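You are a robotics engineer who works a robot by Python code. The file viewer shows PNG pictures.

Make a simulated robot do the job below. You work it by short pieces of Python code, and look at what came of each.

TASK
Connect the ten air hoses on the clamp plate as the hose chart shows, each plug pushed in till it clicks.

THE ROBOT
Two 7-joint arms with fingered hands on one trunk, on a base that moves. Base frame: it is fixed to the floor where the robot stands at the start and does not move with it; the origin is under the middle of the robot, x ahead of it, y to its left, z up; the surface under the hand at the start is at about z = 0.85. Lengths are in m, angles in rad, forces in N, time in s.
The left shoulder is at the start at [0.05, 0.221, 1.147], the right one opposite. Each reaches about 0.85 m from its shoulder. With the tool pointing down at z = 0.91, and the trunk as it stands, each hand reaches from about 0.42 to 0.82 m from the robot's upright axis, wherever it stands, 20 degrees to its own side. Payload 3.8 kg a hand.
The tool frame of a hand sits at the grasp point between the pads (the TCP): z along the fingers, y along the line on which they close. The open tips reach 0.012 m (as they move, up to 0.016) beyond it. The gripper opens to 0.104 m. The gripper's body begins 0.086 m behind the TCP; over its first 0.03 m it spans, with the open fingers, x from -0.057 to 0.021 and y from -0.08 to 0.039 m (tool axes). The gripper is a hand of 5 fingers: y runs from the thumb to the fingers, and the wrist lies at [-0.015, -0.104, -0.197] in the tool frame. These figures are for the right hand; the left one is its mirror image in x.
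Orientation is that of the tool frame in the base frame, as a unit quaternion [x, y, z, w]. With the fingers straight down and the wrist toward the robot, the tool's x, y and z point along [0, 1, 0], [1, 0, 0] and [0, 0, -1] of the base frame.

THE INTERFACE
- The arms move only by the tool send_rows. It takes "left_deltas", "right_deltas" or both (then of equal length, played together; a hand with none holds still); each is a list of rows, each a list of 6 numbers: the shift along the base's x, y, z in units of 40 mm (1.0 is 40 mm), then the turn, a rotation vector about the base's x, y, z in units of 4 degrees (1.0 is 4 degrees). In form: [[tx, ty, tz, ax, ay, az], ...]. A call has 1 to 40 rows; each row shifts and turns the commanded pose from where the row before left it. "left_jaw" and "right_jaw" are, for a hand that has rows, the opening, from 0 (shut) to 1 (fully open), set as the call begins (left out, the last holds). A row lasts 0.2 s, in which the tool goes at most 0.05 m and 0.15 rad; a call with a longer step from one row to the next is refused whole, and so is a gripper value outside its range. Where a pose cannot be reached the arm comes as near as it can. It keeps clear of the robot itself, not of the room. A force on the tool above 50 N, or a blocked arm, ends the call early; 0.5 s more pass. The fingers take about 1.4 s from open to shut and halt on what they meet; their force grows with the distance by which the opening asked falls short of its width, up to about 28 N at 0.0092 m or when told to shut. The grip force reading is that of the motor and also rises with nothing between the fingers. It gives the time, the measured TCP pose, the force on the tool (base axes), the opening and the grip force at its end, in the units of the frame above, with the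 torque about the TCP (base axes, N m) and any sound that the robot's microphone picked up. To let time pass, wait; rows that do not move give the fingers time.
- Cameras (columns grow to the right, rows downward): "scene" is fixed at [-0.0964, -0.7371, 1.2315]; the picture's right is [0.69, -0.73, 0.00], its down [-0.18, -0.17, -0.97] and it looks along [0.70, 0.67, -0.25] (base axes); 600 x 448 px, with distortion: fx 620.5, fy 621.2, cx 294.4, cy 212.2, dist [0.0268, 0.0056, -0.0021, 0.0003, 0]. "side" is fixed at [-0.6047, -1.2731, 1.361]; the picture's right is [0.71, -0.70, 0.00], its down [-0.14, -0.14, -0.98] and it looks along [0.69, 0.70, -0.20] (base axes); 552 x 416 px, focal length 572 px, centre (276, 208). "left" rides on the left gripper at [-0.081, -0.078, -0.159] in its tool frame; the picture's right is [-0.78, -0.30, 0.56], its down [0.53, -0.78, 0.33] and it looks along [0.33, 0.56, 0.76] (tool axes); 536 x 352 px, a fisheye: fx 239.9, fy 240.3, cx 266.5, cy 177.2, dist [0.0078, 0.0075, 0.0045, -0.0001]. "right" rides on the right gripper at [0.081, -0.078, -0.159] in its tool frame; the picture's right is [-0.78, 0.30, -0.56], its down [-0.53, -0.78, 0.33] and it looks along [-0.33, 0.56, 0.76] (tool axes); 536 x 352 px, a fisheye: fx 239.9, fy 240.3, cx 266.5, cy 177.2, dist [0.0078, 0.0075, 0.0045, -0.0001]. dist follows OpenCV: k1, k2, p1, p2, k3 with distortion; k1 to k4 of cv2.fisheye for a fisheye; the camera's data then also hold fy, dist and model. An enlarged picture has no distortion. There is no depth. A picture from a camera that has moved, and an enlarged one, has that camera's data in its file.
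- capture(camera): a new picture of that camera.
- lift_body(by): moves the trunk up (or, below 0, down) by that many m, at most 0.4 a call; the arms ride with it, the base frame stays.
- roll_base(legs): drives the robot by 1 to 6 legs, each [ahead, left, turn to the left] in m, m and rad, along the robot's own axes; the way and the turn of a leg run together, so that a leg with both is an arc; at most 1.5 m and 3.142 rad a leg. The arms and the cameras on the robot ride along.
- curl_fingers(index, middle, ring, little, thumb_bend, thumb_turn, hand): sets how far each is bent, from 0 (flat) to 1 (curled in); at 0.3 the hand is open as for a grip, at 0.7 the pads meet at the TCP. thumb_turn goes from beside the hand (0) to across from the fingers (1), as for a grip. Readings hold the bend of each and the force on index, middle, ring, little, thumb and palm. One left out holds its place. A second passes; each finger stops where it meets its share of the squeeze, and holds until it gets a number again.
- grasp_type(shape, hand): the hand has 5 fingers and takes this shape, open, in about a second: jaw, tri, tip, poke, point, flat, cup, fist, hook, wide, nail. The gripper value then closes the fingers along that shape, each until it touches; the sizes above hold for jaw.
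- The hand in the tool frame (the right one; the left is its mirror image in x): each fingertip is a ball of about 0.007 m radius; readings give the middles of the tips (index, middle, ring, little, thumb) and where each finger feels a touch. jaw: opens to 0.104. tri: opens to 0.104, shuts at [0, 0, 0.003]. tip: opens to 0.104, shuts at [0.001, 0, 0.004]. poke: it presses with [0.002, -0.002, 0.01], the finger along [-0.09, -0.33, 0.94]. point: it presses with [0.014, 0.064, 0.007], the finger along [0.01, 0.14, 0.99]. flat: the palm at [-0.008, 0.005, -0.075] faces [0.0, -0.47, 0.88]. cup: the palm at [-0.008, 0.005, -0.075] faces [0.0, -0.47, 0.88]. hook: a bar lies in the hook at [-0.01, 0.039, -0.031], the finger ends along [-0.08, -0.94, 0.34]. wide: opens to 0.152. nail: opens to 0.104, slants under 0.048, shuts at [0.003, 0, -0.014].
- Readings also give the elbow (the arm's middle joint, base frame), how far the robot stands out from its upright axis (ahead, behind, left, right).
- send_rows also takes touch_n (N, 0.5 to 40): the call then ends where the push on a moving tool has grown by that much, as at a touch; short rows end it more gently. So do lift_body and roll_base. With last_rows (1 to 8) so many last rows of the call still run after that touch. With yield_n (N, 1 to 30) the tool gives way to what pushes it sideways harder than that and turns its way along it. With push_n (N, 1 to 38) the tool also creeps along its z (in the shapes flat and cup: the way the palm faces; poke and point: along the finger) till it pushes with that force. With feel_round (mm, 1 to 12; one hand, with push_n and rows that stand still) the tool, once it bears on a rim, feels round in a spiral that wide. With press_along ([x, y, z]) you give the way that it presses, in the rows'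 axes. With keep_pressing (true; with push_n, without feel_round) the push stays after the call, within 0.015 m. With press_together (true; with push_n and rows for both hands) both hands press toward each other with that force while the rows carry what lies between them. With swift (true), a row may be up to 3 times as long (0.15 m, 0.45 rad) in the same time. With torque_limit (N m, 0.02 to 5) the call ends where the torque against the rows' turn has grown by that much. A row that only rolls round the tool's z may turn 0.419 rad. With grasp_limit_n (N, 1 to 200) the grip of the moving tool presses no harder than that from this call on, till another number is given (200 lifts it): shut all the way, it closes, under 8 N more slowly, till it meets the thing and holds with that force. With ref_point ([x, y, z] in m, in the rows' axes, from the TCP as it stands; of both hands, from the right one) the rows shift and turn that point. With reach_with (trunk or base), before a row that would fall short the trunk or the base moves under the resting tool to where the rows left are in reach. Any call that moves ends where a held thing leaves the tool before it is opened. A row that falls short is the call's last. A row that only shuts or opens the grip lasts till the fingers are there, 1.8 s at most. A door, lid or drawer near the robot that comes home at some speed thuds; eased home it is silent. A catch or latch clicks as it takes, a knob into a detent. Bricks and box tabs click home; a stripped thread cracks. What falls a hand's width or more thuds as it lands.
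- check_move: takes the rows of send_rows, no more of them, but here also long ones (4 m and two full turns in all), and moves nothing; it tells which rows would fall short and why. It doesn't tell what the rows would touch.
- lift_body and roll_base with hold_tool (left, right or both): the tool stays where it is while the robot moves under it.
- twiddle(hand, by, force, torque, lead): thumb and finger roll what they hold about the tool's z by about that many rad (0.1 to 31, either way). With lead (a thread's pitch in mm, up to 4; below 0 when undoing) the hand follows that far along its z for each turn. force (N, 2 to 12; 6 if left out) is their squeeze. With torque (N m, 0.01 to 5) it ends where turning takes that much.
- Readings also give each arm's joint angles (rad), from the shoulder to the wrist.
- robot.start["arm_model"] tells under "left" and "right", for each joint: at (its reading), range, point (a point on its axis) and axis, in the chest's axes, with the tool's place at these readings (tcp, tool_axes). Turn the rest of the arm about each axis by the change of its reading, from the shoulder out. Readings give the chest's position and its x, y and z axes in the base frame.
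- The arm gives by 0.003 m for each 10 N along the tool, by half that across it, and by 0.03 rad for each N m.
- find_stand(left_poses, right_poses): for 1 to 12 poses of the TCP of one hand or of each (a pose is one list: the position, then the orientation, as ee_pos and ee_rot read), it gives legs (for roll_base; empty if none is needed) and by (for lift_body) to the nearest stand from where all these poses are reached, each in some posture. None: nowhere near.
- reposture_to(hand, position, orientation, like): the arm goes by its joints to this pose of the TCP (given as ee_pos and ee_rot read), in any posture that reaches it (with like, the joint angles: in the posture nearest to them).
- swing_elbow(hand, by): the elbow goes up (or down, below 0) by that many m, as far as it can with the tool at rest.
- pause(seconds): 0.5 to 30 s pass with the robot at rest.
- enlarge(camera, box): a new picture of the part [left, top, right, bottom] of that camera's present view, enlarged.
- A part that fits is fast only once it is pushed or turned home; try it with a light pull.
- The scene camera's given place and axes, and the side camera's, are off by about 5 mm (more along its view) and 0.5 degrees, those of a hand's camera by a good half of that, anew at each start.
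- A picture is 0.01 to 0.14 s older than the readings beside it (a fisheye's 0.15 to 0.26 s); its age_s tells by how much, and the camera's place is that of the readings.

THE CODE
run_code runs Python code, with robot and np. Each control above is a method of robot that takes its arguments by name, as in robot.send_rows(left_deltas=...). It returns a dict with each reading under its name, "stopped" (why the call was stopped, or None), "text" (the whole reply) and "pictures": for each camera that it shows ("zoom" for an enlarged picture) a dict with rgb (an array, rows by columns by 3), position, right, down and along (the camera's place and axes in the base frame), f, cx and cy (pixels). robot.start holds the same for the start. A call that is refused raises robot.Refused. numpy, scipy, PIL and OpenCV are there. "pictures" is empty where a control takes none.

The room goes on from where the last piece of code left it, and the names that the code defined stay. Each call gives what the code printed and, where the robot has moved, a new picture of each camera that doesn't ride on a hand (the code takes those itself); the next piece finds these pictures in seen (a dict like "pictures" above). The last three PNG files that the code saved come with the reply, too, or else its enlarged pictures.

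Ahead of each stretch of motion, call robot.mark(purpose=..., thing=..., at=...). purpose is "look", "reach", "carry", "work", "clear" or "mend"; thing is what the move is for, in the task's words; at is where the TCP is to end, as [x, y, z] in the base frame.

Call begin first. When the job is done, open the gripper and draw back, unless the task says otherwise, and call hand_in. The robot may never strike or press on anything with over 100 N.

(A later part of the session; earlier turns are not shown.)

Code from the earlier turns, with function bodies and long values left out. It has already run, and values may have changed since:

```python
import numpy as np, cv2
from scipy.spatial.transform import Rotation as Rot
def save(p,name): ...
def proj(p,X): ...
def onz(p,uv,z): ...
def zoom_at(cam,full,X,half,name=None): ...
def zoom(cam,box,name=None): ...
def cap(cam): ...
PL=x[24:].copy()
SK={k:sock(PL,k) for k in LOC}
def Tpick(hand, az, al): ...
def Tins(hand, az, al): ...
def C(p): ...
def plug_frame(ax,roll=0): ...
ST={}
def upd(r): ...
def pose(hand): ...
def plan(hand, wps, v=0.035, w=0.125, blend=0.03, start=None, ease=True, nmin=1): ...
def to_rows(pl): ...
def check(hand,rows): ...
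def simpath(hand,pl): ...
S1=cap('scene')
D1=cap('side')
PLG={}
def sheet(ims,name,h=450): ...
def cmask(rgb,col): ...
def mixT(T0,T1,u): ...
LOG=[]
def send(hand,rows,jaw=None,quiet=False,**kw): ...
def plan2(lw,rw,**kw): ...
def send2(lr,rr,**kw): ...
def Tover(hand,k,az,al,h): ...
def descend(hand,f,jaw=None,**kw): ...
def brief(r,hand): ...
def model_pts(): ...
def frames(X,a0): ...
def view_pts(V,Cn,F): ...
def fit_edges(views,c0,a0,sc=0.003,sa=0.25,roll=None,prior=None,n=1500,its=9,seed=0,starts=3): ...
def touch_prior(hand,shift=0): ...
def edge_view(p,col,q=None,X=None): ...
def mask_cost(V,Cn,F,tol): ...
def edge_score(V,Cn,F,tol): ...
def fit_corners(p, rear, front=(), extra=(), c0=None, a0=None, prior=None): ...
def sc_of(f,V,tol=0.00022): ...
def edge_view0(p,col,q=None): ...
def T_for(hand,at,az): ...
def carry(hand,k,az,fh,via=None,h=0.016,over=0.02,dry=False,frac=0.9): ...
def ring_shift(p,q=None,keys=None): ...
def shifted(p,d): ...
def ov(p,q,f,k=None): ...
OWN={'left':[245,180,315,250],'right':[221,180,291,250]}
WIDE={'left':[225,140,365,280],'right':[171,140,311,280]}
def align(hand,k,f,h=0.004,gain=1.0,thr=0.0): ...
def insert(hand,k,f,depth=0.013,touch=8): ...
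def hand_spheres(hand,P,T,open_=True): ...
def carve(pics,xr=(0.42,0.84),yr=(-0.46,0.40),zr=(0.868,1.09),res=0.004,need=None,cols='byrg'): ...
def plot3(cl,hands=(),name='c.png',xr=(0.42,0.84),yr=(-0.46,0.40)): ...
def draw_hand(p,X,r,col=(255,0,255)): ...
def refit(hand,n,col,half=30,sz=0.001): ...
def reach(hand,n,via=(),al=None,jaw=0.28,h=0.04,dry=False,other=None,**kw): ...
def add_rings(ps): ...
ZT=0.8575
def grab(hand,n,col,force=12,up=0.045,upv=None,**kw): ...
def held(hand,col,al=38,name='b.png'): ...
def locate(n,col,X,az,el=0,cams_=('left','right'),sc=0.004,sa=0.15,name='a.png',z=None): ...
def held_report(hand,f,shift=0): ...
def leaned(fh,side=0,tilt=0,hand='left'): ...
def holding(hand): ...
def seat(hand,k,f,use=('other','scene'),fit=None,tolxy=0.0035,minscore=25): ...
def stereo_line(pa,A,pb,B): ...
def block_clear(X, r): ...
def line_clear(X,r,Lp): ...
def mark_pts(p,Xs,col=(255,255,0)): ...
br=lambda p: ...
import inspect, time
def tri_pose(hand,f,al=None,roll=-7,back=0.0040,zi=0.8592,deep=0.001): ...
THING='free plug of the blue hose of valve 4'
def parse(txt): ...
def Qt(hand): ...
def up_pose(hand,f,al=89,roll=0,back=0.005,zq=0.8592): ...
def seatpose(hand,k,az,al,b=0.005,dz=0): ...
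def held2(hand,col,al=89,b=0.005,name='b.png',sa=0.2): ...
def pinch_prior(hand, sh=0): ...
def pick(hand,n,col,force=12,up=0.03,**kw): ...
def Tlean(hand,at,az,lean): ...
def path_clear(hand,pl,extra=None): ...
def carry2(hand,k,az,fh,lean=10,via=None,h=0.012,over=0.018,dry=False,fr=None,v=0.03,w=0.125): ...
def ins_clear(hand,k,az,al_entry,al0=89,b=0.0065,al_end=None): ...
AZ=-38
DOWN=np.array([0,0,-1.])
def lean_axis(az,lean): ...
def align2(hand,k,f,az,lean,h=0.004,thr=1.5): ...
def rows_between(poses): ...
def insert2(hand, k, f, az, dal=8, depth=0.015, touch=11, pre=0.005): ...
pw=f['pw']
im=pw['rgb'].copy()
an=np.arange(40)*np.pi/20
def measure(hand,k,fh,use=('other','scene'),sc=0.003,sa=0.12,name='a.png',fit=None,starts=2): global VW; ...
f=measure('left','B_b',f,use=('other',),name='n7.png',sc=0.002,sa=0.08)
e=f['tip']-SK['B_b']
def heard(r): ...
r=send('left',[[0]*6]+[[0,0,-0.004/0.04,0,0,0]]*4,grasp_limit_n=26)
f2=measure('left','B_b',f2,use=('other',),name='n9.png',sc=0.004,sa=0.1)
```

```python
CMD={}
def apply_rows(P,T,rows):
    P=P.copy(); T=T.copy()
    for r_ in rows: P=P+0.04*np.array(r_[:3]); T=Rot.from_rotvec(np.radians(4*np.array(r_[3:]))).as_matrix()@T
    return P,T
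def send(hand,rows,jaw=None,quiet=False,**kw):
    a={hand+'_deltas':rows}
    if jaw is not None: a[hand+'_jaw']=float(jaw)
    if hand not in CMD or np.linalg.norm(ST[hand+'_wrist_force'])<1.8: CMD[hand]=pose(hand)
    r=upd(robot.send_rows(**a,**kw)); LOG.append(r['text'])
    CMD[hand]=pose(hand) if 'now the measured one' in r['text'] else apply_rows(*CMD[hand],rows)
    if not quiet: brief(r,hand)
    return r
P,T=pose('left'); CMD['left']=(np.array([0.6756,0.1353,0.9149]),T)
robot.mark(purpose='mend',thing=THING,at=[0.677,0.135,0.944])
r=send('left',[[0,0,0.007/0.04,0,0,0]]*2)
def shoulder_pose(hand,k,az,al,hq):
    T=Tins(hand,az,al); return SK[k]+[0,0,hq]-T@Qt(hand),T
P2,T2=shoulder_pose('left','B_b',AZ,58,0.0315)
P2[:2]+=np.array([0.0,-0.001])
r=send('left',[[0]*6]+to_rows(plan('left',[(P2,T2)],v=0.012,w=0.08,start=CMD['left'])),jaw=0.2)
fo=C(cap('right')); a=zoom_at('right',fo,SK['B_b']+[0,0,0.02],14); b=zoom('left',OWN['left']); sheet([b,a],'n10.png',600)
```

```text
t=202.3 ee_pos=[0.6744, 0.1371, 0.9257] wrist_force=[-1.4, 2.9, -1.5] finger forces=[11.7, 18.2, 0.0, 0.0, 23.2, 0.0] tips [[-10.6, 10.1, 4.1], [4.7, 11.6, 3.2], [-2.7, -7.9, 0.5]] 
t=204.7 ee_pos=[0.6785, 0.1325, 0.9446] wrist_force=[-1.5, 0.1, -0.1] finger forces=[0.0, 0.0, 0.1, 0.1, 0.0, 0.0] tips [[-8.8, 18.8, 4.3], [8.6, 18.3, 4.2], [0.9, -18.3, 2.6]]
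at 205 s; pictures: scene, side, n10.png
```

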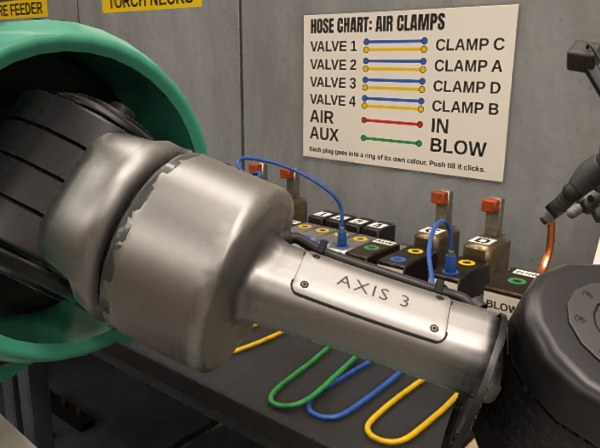

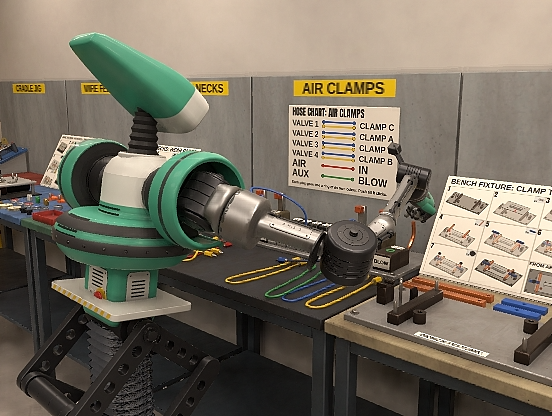

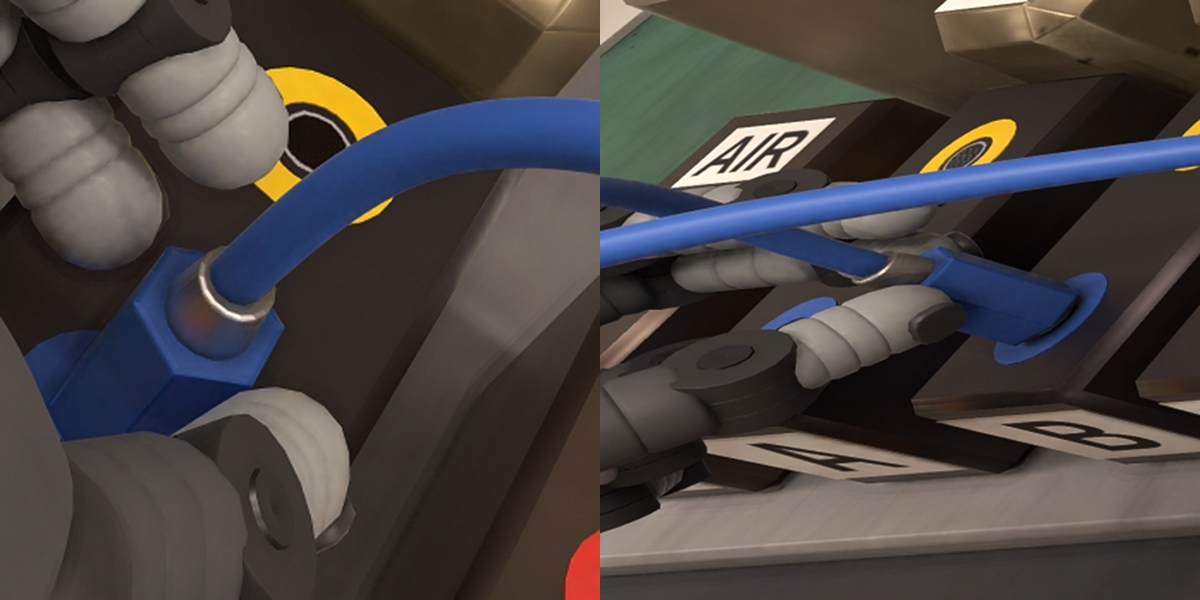

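```python
def depth_of(hand,k,use=('own','other'),name='d.png',show_=True):
    other='left' if hand=='right' else 'right'; col=k[-1]; X=SK[k]+[0,0,0.017]; raw=[]
    if 'other' in use:
        fo=C(cap(other)); hf=int(np.clip(240*0.06/np.linalg.norm(X-fo['position']),14,60)); p=zoom_at(other,fo,X,hf); raw.append((p,p))
    if 'own' in use:
        fo=C(cap(hand)); raw.append((zoom_at(hand,fo,X,36),zoom_at(hand,fo,X,85)))
    if 'scene' in use: p=zoom_at('scene',C(S1),X,37); raw.append((p,None))
    V=[];Q=[]
    for p,pw in raw:
        d,n=(np.zeros(3),0) if pw is None else ring_shift(pw,keys=[q for q in SK if q[-1]!=col]); q=shifted(p,d*(n>30)); Q.append(q); V.append(edge_view(p,col,q,X)); print(np.round(d[:2]*1000,1),n,end=' ')
    pr=lambda Cn,F:0.5*(np.sum(((Cn-SK[k])[:,:2]/0.0012)**2,1))
    f=fit_edges(V,X,DOWN,sc=0.003,sa=0.03,its=12,starts=3,prior=pr,n=1000)
    print('tip - socket',np.round((f['tip']-SK[k])*1000,1),'lean',np.round(np.degrees(f['ax'][:2]),1),f['alts'])
    if name: sheet([ov(p,q,f,k) for (p,_),q in zip(raw,Q)],name,500)
    return f
fd=depth_of('left','B_b',name='n11.png')
P,T=pose('left'); print('tips above block',np.round([(P+T@np.array(t))[2]-PL[2] for t in ST['left_fingertips']],4))
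```

```text
[0.9 2.4] 115 [-0.6  0.8] 158 tip - socket [-0.6  0.1 -8.6] lean [0.7 2.6] [(44.8, [0.0, 0.0, 0.0]), (44.6, [0.0, -0.0, -0.0]), (44.3, [0.0, -0.0, -0.0])]
tips above block [0.038  0.0233 0.0413 0.0355 0.0308]
at 205 s; pictures: n11.png
```

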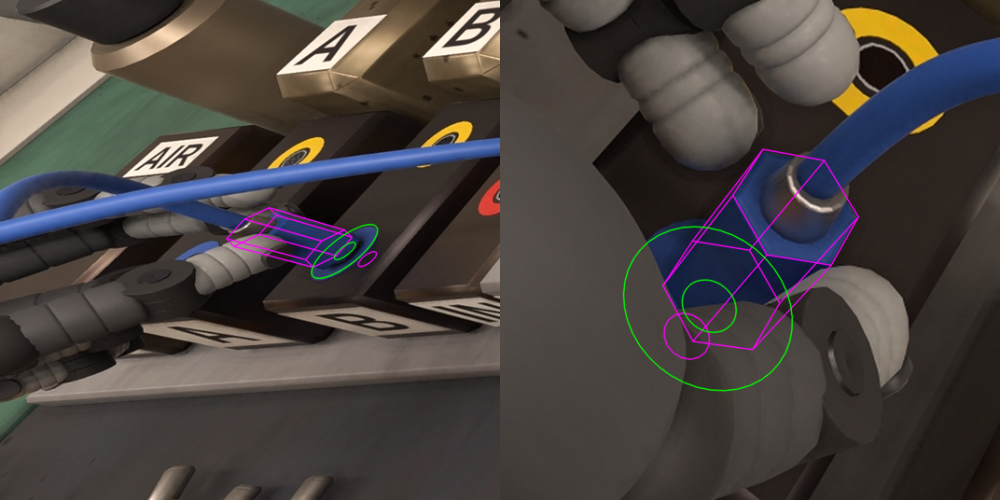

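```python
robot.mark(purpose='work',thing=THING,at=list(map(float,pose('left')[0]-[0,0,0.008])))
r=send('left',[[0]*6]*2,jaw=0.0,grasp_limit_n=18); print(r.get('left_touch'))
r=send('left',[[0,0,-0.0045/0.04,0,0,0]]*5); print(heard(r),r.get('left_touch'))
fo=C(cap('right')); a=zoom_at('right',fo,SK['B_b']+[0,0,0.02],14); b=zoom('left',OWN['left']); sheet([b,a],'n12.png',600)
```

```text
t=206.1 ee_pos=[0.6776, 0.1331, 0.9436] wrist_force=[-0.3, 0.4, 0.8] finger forces=[2.8, 4.0, 0.0, 0.1, 7.0, 0.0] tips [[-8.7, 7.4, 3.2], [9.0, 13.4, 4.3], [-0.2, -12.0, 2.6]] 
[[-0.0058, 0.0022, 0.0021], [0.008, 0.0076, 0.0049], None, None, [0.0016, -0.0082, 0.0052]]
t=207.6 ee_pos=[0.6777, 0.1352, 0.9383] wrist_force=[-1.2, 0.7, 22.6] finger forces=[9.1, 10.2, 0.0, 0.0, 20.3, 0.0] tips [[-9.1, 7.8, 4.2], [8.8, 11.6, 1.9], [-5.8, -8.4, 0.0]] ['heard: snap']
['heard: snap'] [[-0.0072, 0.0052, 0.0016], [0.0083, 0.0081, 0.0035], None, None, [-0.0037, -0.0057, 0.003]]
at 208 s; pictures: scene, side, n12.png
```

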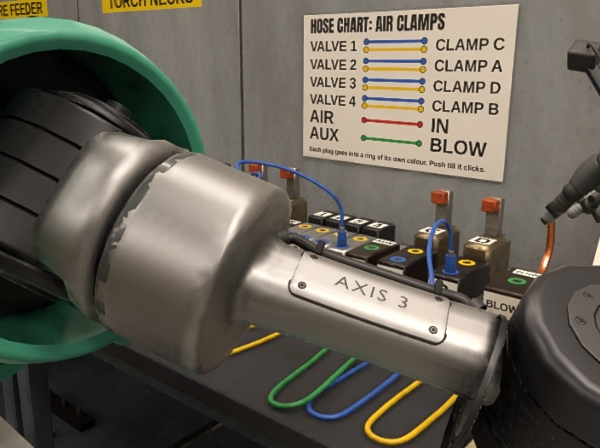

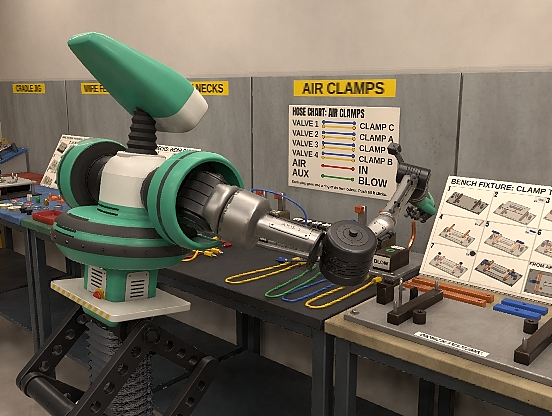

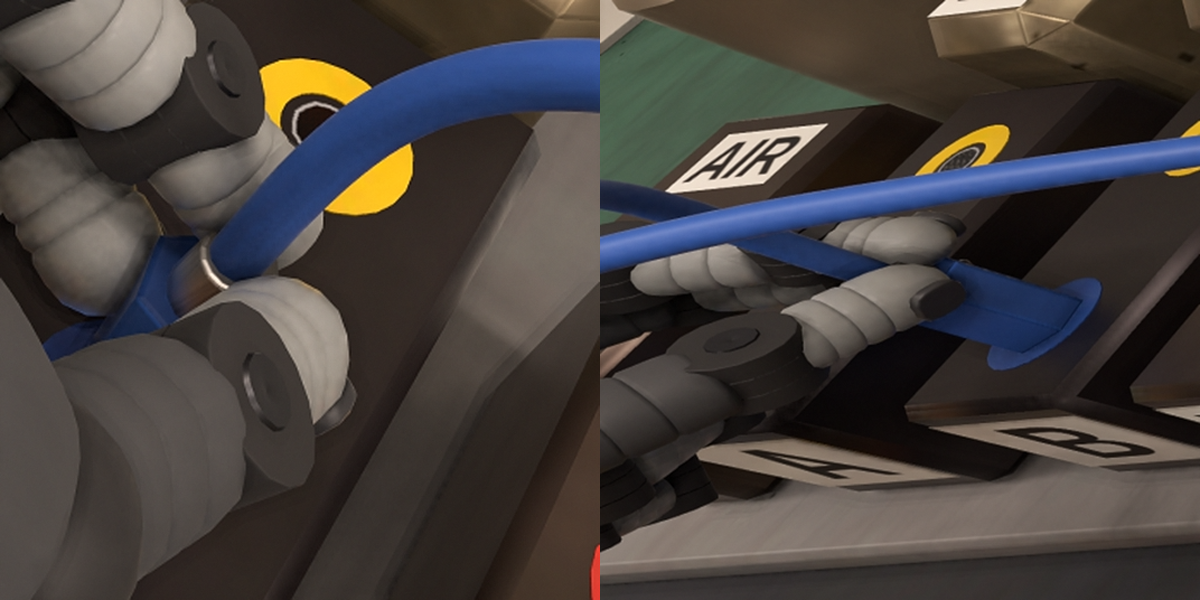

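```python
def tug(hand,pull=0.0045):
    P,T=pose(hand); dz=(P[2]-CMD[hand][0][2])-ST[hand+'_wrist_force'][2]*0.00005+pull
    robot.mark(purpose='work',thing=THING,at=list(map(float,P+[0,0,0.002])))
    return send(hand,[[0,0,dz/3/0.04,0,0,0]]*3)
print(CMD['left'][0])
r=tug('left')
P,T=pose('left'); Tn=Tpick('left',95,89)
wps=[(P-0.035*T[:,2]+[0,0,0.004],T,0.02),(np.array([0.615,0.165,1.03]),mixT(T,Tn,0.3))]
pl=plan('left',wps,v=0.03,start=CMD['left']); robot.mark(purpose='clear',thing=THING,at=[0.615,0.165,1.03])
r=send('left',[[0]*6]*2+to_rows(pl),jaw=0.28)
a=zoom('right',[10,200,150,340]); b=cap('left'); sheet([a,b],'n13.png',600)
```

```text
[0.6776 0.1331 0.9211]
t=208.7 ee_pos=[0.6792, 0.1344, 0.9422] wrist_force=[-0.9, 0.5, -0.2] finger forces=[4.1, 7.9, 0.1, 0.0, 12.0, 0.0] tips [[-9.8, 7.4, 3.5], [10.0, 12.1, 3.2], [-3.6, -8.9, 1.9]] 
t=211.5 ee_pos=[0.6177, 0.1673, 1.0307] wrist_force=[-0.6, 0.7, -0.3] finger forces=[0.1, 0.0, 0.0, 0.0, 0.0, 0.0] tips [[-9.0, 21.8, 4.1], [9.2, 21.3, 4.1], [0.3, -23.3, 3.1]]
at 212 s; pictures: scene, side, n13.png
```

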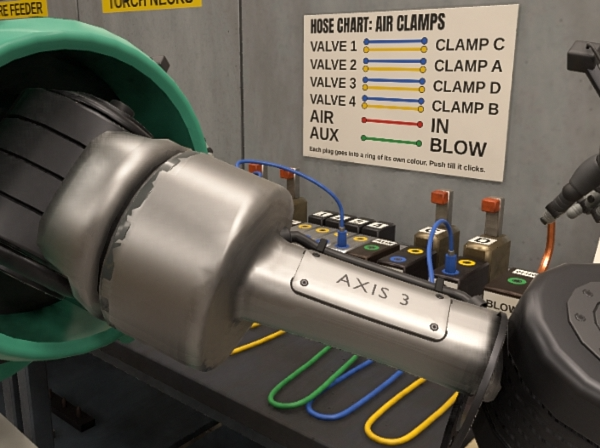

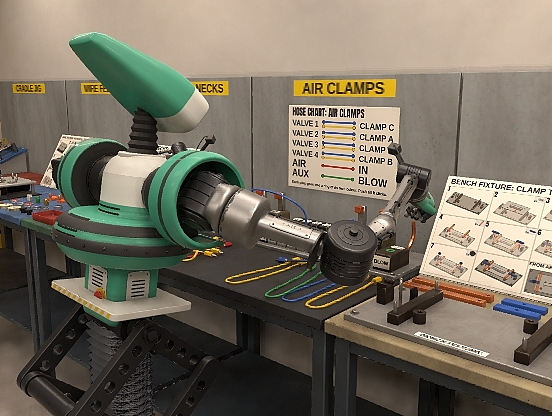

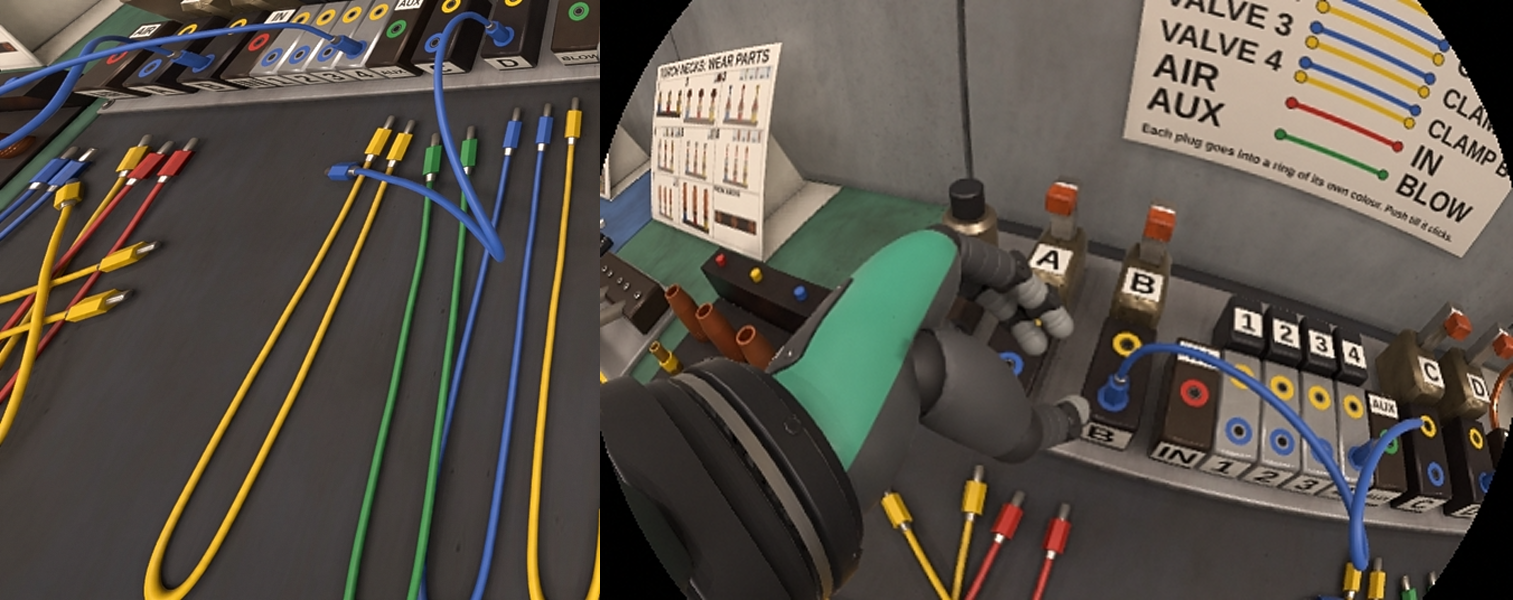

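```python
pL=cap('left'); pR=cap('right'); pS=cap('scene')
cl=carve([C(pL),C(pR)],cols='b'); print({k:len(v) for k,v in cl.items()} if isinstance(cl,dict) else type(cl))
plot3(cl,name='o1.png')
sheet([pR,pL],'o2.png',520)
```

```text
{'b': 4497}
at 212 s; pictures: o1.png, o2.png
```

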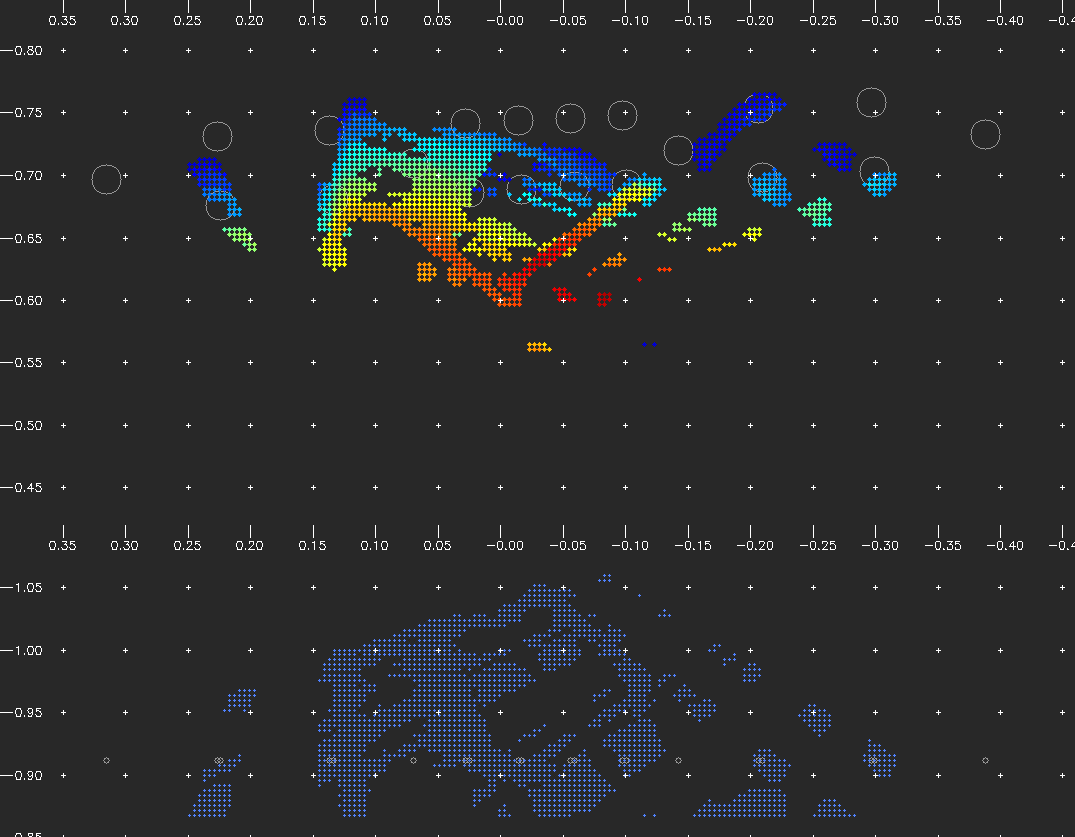

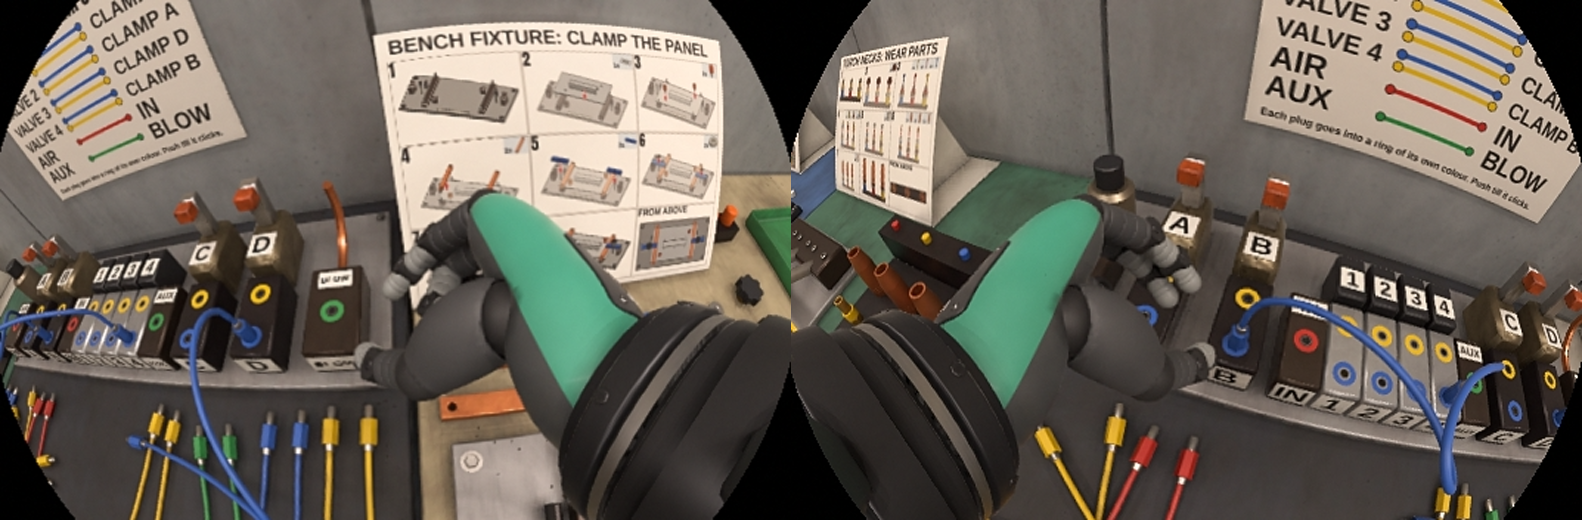

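```python
from scipy.optimize import least_squares
from scipy.interpolate import CubicSpline
from scipy import ndimage
def hose_views(col,cams_=('left','right','scene'),box=None):
    out=[]
    for cn in cams_:
        p=cap(cn) if cn!='scene' else zoom('scene',box or [200,110,520,349]); out.append(p)
    return out
def fit_hose(pics,col,A,da,B,db,L=0.47,init=None,n=16,tries=24,seed=0,name=None):
    # centre line from A (leaving along da) to B (leaving along db), drawn to the hose's pixels
    rng=np.random.default_rng(seed); Q=[C(p) for p in pics]; DT=[]
    for p in pics:
        m=cmask(p['rgb'],col)>0; DT.append(ndimage.distance_transform_edt(~m)-ndimage.distance_transform_edt(m)*0.5)
    s=np.linspace(0,1,n+1); ss=np.linspace(0,1,61); l=L/n
    def full(x): return np.vstack([A,A+da*l*0.5,x.reshape(-1,3),B+db*l*0.5,B])
    sk=np.r_[0,0.5/n,np.linspace(1.5/n,1-1.5/n,n-2),1-0.5/n,1]
    def res(x,sig):
        X=full(x); Y=CubicSpline(sk,X)(ss); r=[]
        for q,dt in zip(Q,DT):
            U=proj(q,Y); h,w=dt.shape; ins=(U[:,0]>1)&(U[:,1]>1)&(U[:,0]<w-2)&(U[:,1]<h-2)
            d=ndimage.map_coordinates(dt,[np.clip(U[:,1],0,h-1),np.clip(U[:,0],0,w-1)],order=1)+1.0
            d=np.maximum(d,0)*np.linalg.norm(Y-q['position'],axis=1)/q['f']/sig
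            r.append(np.where(ins,d/np.sqrt(1+d*d/2),0.6))
        seg=np.linalg.norm(np.diff(X,axis=0),axis=1); r.append((seg-np.diff(sk)*L)/0.003)
        t=np.diff(X,axis=0)/seg[:,None]; k_=np.diff(t,axis=0); r.append(k_.ravel()*0.8); r.append(np.diff(k_,axis=0).ravel()*2.5); r.append(np.minimum(X[:,2]-0.853,0)/0.002)
        return np.concatenate(r)
    best=[]
    for i in range(tries):
        if init is not None and i<3: X0=CubicSpline(np.linspace(0,1,len(init)),np.array(init))(sk)
        else:
            mid=(A+B)/2+np.array([rng.uniform(-0.17,0.05),rng.uniform(-0.08,0.08),rng.uniform(-0.03,0.14)])
            X0=CubicSpline([0,0.5,1],[A,mid,B],bc_type=((1,da*L),(1,-db*L)))(sk)
        x=X0[2:-2].ravel()+rng.normal(0,0.002*(i>0),3*(n-2))
        for sig in(0.02,0.006): o=least_squares(res,x,args=(sig,),x_scale=0.01,max_nfev=14); x=o.x
        best.append((o.cost,x))
    best.sort(key=lambda b:b[0]); X=CubicSpline(sk,full(best[0][1]))(np.linspace(0,1,33))
    print('costs',np.round([b[0] for b in best[:4]],1))
    if name:
        ims=[]
        for p,q in zip(pics,Q):
            im=p['rgb'].copy(); U=proj(q,X); [cv2.circle(im,(int(u),int(v)),2,(255,0,255),-1) for u,v in U if abs(u)<3000 and abs(v)<3000]; ims.append(im)
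        sheet(ims,name,380)
    return X
UP=np.array([0,0,1.]); HS={}
t0=time.time(); pv=hose_views('b')
HS['4Bb']=fit_hose(pv,'b',SK['4_b']+0.033*UP,UP,SK['B_b']+0.033*UP,UP,L=0.46,tries=8,name='o3.png'); print(np.round(HS['4Bb'][::2],3).tolist(),time.time()-t0)
```

```text
costs [29.9 30.1 30.2 32.2]
[[0.693, -0.101, 0.945], [0.691, -0.099, 0.972], [0.683, -0.089, 0.995], [0.67, -0.073, 1.012], [0.657, -0.055, 1.026], [0.644, -0.036, 1.039], [0.628, -0.018, 1.049], [0.61, 0.001, 1.054], [0.596, 0.023, 1.055], [0.596, 0.048, 1.05], [0.61, 0.069, 1.045], [0.63, 0.087, 1.043], [0.648, 0.105, 1.037], [0.661, 0.12, 1.021], [0.671, 0.129, 0.998], [0.678, 0.133, 0.972], [0.68, 0.133, 0.945]] 13.507101774215698
at 212 s; pictures: o3.png
```

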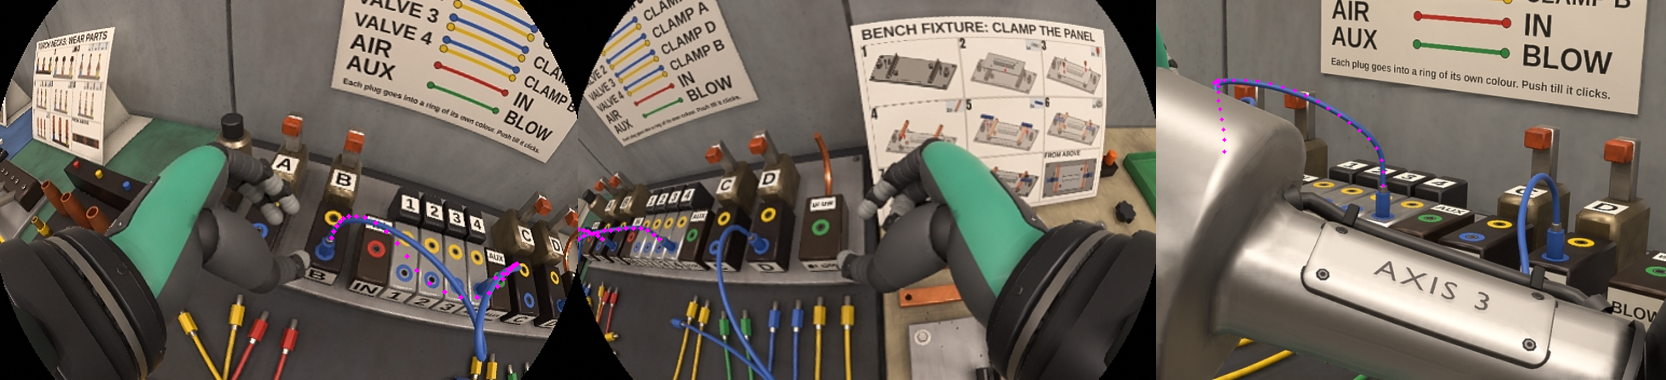

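```python
A_=SK['4_b']+0.033*UP; B_=SK['B_b']+0.033*UP
init=[A_,[0.68,-0.09,1.0],[0.635,-0.05,1.04],[0.585,-0.02,1.045],[0.55,0.0,1.03],[0.59,0.03,1.02],[0.64,0.08,1.03],[0.675,0.125,1.0],B_]
for L in(0.50,0.54,0.58):
    X=fit_hose(pv,'b',A_,UP,B_,UP,L=L,init=init,tries=5,name='o4_%d.png'%(L*100)); print(L,np.round(X[::2],3).tolist()); HS[L]=X
```

```text
costs [36.3 36.3 36.3 36.7]
0.5 [[0.693, -0.101, 0.945], [0.691, -0.098, 0.975], [0.68, -0.085, 1.0], [0.665, -0.066, 1.018], [0.647, -0.048, 1.035], [0.622, -0.04, 1.048], [0.594, -0.036, 1.057], [0.569, -0.02, 1.06], [0.563, 0.008, 1.058], [0.581, 0.032, 1.055], [0.606, 0.049, 1.052], [0.627, 0.069, 1.048], [0.643, 0.093, 1.041], [0.656, 0.115, 1.027], [0.668, 0.128, 1.003], [0.678, 0.133, 0.975], [0.68, 0.133, 0.945]]
costs [41.2 41.8 41.9 42.5]
0.54 [[0.693, -0.101, 0.945], [0.69, -0.097, 0.977], [0.678, -0.081, 1.003], [0.661, -0.061, 1.022], [0.636, -0.049, 1.039], [0.606, -0.052, 1.052], [0.575, -0.056, 1.062], [0.548, -0.039, 1.065], [0.545, -0.007, 1.06], [0.565, 0.018, 1.055], [0.592, 0.036, 1.053], [0.617, 0.057, 1.05], [0.636, 0.082, 1.045], [0.652, 0.108, 1.032], [0.665, 0.126, 1.009], [0.677, 0.133, 0.978], [0.68, 0.133, 0.945]]
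costs [40.1 40.1 40.1 40.2]
0.58 [[0.693, -0.101, 0.945], [0.69, -0.096, 0.979], [0.676, -0.078, 1.006], [0.655, -0.059, 1.027], [0.625, -0.058, 1.045], [0.593, -0.071, 1.056], [0.559, -0.077, 1.065], [0.531, -0.058, 1.069], [0.53, -0.024, 1.064], [0.551, 0.004, 1.056], [0.579, 0.025, 1.053], [0.607, 0.047, 1.051], [0.63, 0.074, 1.047], [0.648, 0.102, 1.036], [0.664, 0.123, 1.013], [0.677, 0.132, 0.98], [0.68, 0.133, 0.945]]
at 212 s; pictures: o4_50.png, o4_54.png, o4_57.png
```

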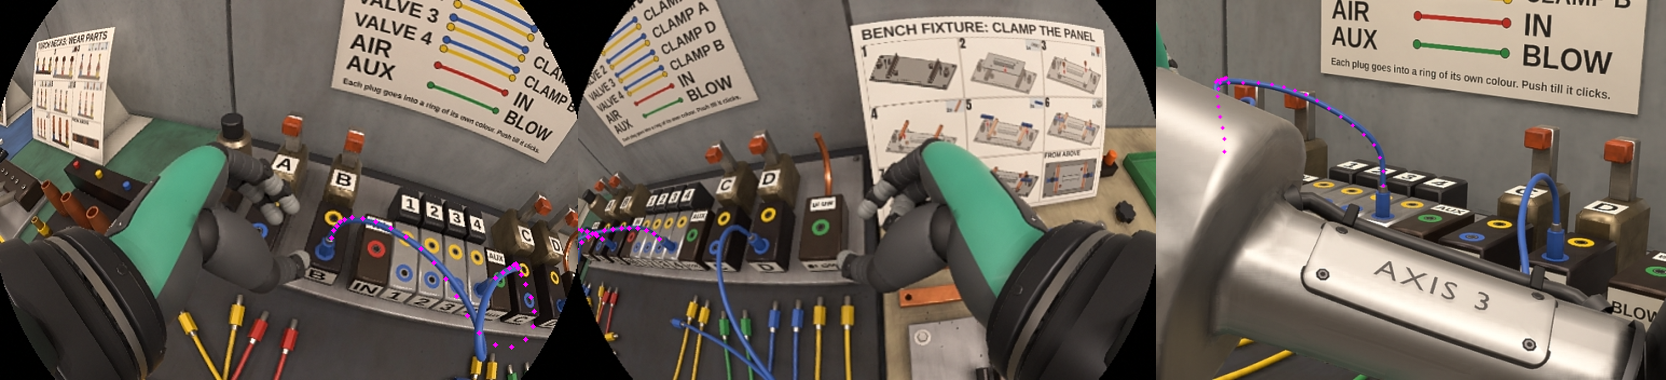

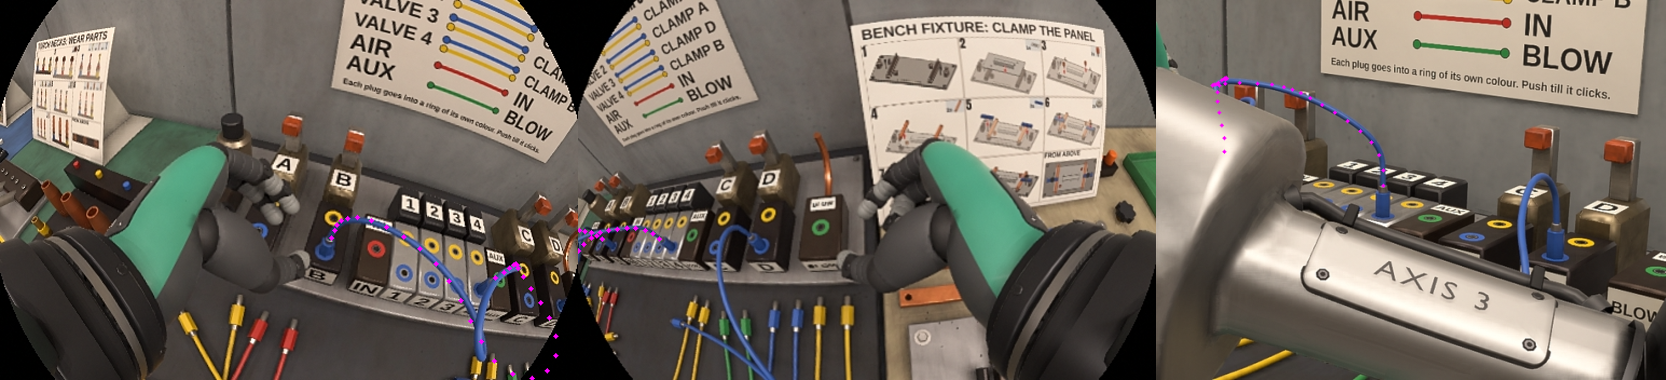

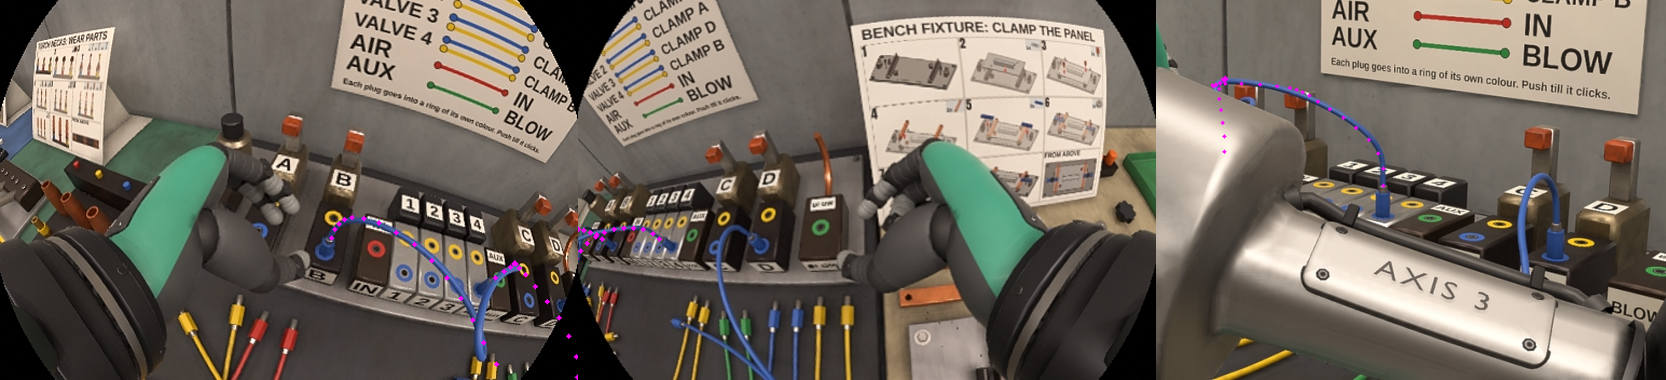

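```python
HS['4Bb']=HS.pop(0.5); HS.pop(0.54); HS.pop(0.58)
fo=C(cap('right')); a=zoom('right',[60,270,150,350]); X=onz(fo,np.array([134,443])*352/520,0.859); print(X)
f=locate('P3','b',X,85,cams_=('right',),sc=0.003,sa=0.12,name='o5.png',z=0.0012); save(a,'o6.png')
```

```text
[ 0.56690044 -0.11255702  0.859     ]
P3 [ 0.5703 -0.117   0.8577] az 91.0 el -8.0 roll 2 cost -46.3 
[(46.3, [0.0, 0.0, 0.0]), (45.8, [0.0, -0.0, 0.0]), (45.7, [0.1, 0.0, -0.0]), (31.2, [-0.1, -0.7, 0.9])]
at 212 s; pictures: o5.png, o6.png
```

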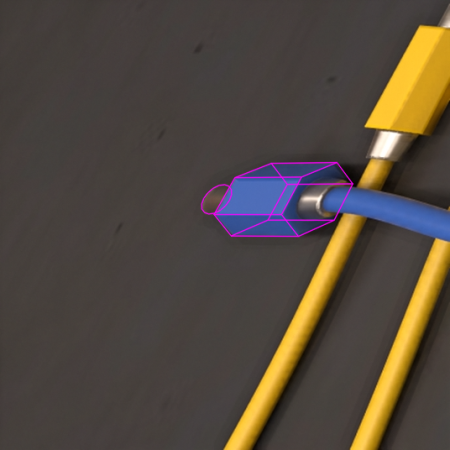

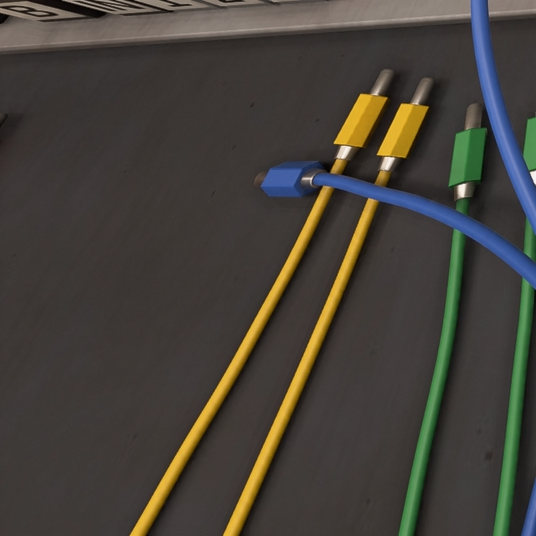

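```python
def hose_gap(hand,pl,keys=None):
    out=[]
    for p_,t_ in pl[0]:
        X,r_=hand_spheres(hand,p_,t_); out.append(int(round(1000*min(line_clear(X,r_,HS[k]) for k in (keys or HS)))))
    return out
def reach2(hand,n,via=(),fr=None,jaw=0.26,h=0.028,dry=False,other=None,v=0.035,pre_rows=0,**kw):
    f=PLG[n]; Pg,Tg=up_pose(hand,f,**kw); P,T=pose(hand); pre=Pg+[0,0,h]
    pts=[np.array(v_) for v_ in via]+[pre+[0,0,0.018]]; L=np.cumsum([np.linalg.norm(b-a) for a,b in zip([P]+pts[:-1],pts)]); fr=list(L/L[-1]) if fr is None else list(fr)+[1]
    wps=[(v_,mixT(T,Tg,l)) for v_,l in zip(pts,fr)]+[(pre,Tg,0.016)]; pl=plan(hand,wps,v=v,w=0.13); rows=[[0]*6]*pre_rows+to_rows(pl)
    if dry:
        o=simpath(hand,pl); print(len(rows),'turn',np.round(np.degrees(Rot.from_matrix(Tg@T.T).as_rotvec())),np.round(o[-1][0],2),check(hand,rows).split('\n')[0]); print('blocks',path_clear(hand,pl)); print('hoses',hose_gap(hand,pl)); return pl
    robot.mark(purpose='reach',thing=THING,at=list(map(float,Pg)))
    if other is None: return send(hand,rows,jaw=jaw)
    oh='left' if hand=='right' else 'right'; n_=max(len(pl[0]),len(plan(oh,other)[0]))
    rows={hand:to_rows(plan(hand,wps,v=v,w=0.13,nmin=n_)),oh:to_rows(plan(oh,other,nmin=n_))}
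    return send2(rows['left'],rows['right'],**{hand+'_jaw':jaw})
THING='free plug of the blue hose of clamp D'; DEST=SK['3_b']
via=[[0.52,0.125,1.0],[0.48,0.0,0.955],[0.525,-0.10,0.92]]
pl=reach2('left','P3',via,fr=[0.4,0.8,0.95],dry=True,al=85,back=0.002)
```

```text
15 turn [ 35.  18. -35.] [ 1.23  0.58 -1.19  1.83  0.63 -1.46  1.14] every row is in reach
blocks [121, 127, 143, 140, 129, 118, 107, 96, 85, 75, 65, 55, 45, 35, 31]
hoses [48, 54, 67, 79, 76, 59, 49, 47, 47, 46, 51, 52, 53, 56, 59]
at 212 s; pictures: scene, side
```

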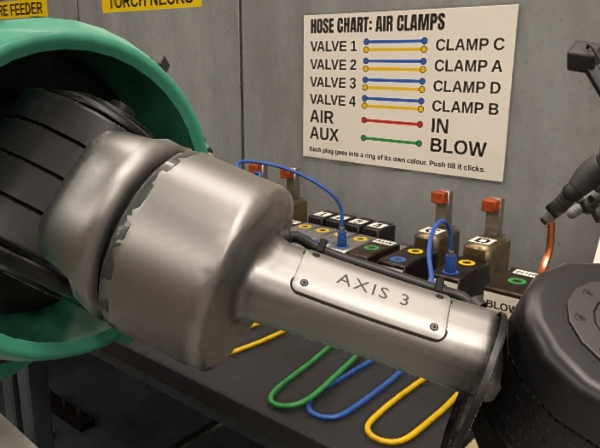

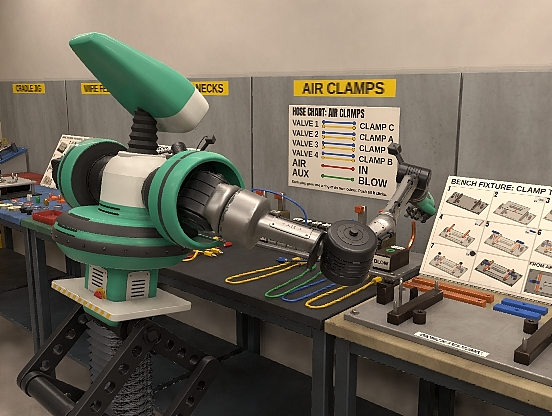

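```python
via=[[0.53,0.12,1.0],[0.50,0.0,0.955],[0.535,-0.095,0.92]]
r=reach2('left','P3',via,fr=[0.4,0.8,0.95],al=77,back=0.002,jaw=0.23)
_=cap('right')
f=locate('P3','b',PLG['P3']['c'],91,el=-6,cams_=('right','left'),sc=0.003,sa=0.1,name='p1.png',z=0.002)
f=locate('y3L','y',[0.595,-0.143,ZT],0,cams_=('left',),sc=0.003,sa=0.1,name='p2.png',z=0.0006)
```

```text
t=214.9 ee_pos=[0.5703, -0.1206, 0.8898] wrist_force=[-0.7, -0.3, -0.2] finger forces=[0.0, 0.0, 0.1, 0.0, 0.0, 0.0] tips [[-9.4, 19.0, 3.2], [9.3, 19.6, 4.5], [0.2, -20.8, 2.7]] 
P3 [ 0.5703 -0.1141  0.8551] az 91.0 el -7.5 roll 1 cost -61.0 
[(61.0, [0.0, 0.0, 0.0]), (60.6, [0.0, 0.0, -0.0]), (60.3, [0.0, 0.1, -0.0]), (-0.4, [0.2, -0.1, 0.2])]
y3L [ 0.5982 -0.1446  0.8572] az -3.2 el -1.2 roll -2 cost -54.1 
[(54.1, [0.0, 0.0, 0.0]), (54.1, [-0.0, -0.0, 0.0]), (53.9, [-0.0, -0.1, 0.1]), (52.5, [-0.1, 0.0, 0.1])]
at 215 s; pictures: scene, side, p1.png, p2.png
```

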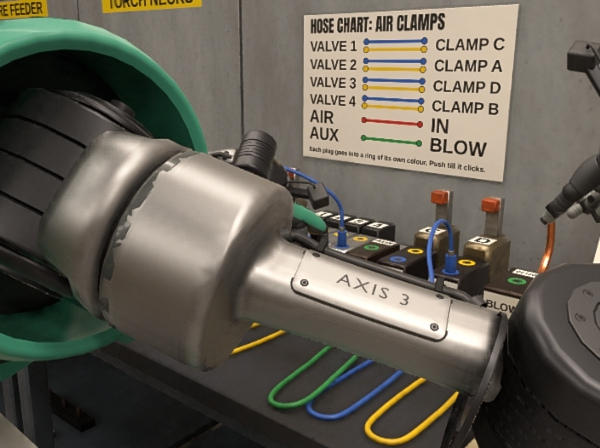

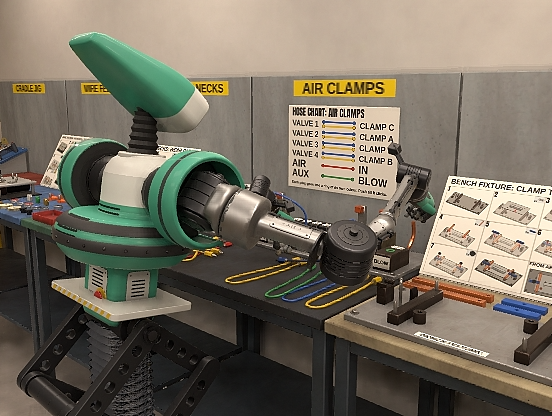

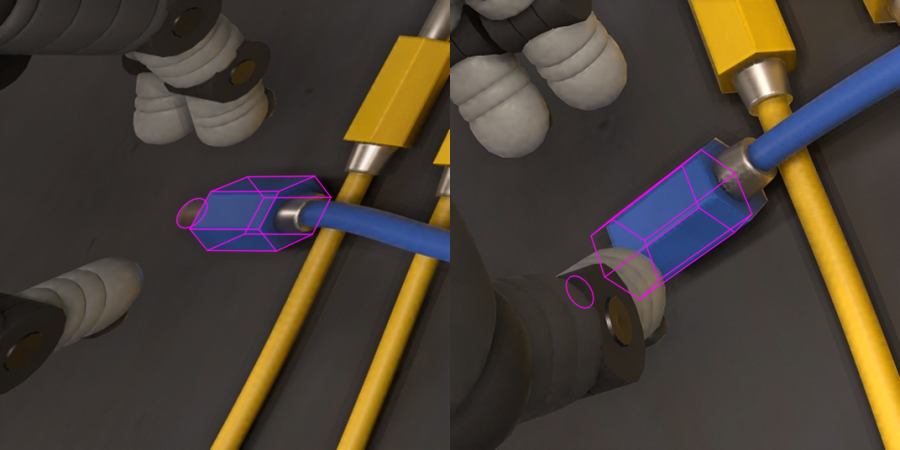

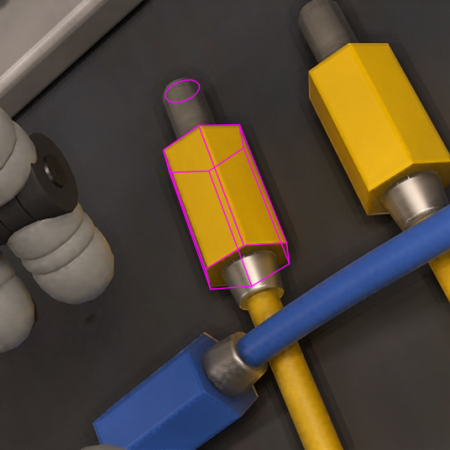

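```python
f=locate('P3','b',[0.5703,-0.117,0.859],91,el=-7,cams_=('left',),sc=0.003,sa=0.08,name='p3.png',z=0.0007)
assert f['score']>30
r=pick('left','P3','b',al=77,back=0.0022,zq=0.8592)
fh=held2('left','b',al=77,b=0.002,name='p4.png')
pl=carry2('left','3_b',-28,fh,lean=fh['tilt']-70,dry=True); print(hose_gap('left',pl))
```

```text
P3 [ 0.5691 -0.1196  0.8586] az 92.1 el -7.4 roll 1 cost -44.6 
[(44.6, [0.0, 0.0, 0.0]), (44.5, [0.0, -0.1, 0.1]), (44.5, [0.0, -0.0, 0.1]), (-3.9, [0.6, -0.5, -0.2])]
t=216.1 ee_pos=[0.5683, -0.1224, 0.8627] wrist_force=[-1.2, 0.1, 0.0] finger forces=[0.0, 0.1, 0.0, 0.0, 0.0, 0.0] tips [[-9.4, 19.0, 3.2], [9.3, 19.6, 4.5], [0.2, -20.8, 2.7]] 
t=217.9 ee_pos=[0.5677, -0.1223, 0.864] wrist_force=[-0.1, 0.6, 1.2] finger forces=[4.8, 5.8, 0.0, 0.1, 10.4, 0.0] tips [[-9.0, 12.8, 3.9], [8.9, 12.7, 3.5], [0.1, -12.7, 2.8]] 
[[-0.0081, 0.0093, 0.0021], [0.0078, 0.0082, 0.0062], None, None, [-0.0013, -0.0081, 0.0046]]
t=219.1 ee_pos=[0.5666, -0.1215, 0.8951] wrist_force=[-0.3, 0.8, -0.5] finger forces=[4.8, 4.9, 0.0, 0.1, 9.6, 0.1] tips [[-9.0, 12.8, 3.9], [8.9, 12.7, 3.5], [0.1, -12.7, 2.8]] 
[[-0.008, 0.0086, 0.0013], [0.0083, 0.008, 0.0057], None, None, [-0.0004, -0.0086, 0.0045]]
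held: centre [0.5 1.7 6.7] tilt 70.9 side 0.8 alts [(32.3, [0.0, 0.0, 0.0]), (32.2, [-0.1, -0.0, 0.1]), (32.2, [-0.1, -0.2, 0.2]), (32.1, [-0.1, -0.3, 0.2])]
17 turn [-69. -42.  51.] q [ 0.86  0.58 -0.95  1.79 -0.26 -1.19  2.61] [np.float64(0.0), np.float64(0.0), array([[ 0.07, -0.02,  1.15],
       [ 0.07,  0.04,  1.15],
       [ 0.12,  0.09,  1.09],
       [ 0.25,  0.19,  0.97],
       [ 0.34,  0.11,  0.97],
       [ 0.47, -0.06,  1.01],
       [ 0.52, -0.05,  0.99]])] every row is in reach
clear [38, 45, 54, 64, 73, 83, 81, 76, 69, 61, 55, 51, 46, 37, 27, 20, 17]
tip path [[0.569, -0.093, 0.885], [0.578, -0.09, 0.898], [0.59, -0.086, 0.914], [0.602, -0.084, 0.93], [0.622, -0.078, 0.936], [0.645, -0.072, 0.937], [0.669, -0.065, 0.939], [0.688, -0.06, 0.935], [0.69, -0.059, 0.924]]
[67, 59, 48, 39, 32, 24, 17, 11, 6, 5, 6, 9, 13, 18, 16, 17, 17]
at 219 s; pictures: scene, side, p3.png, p4.png
```

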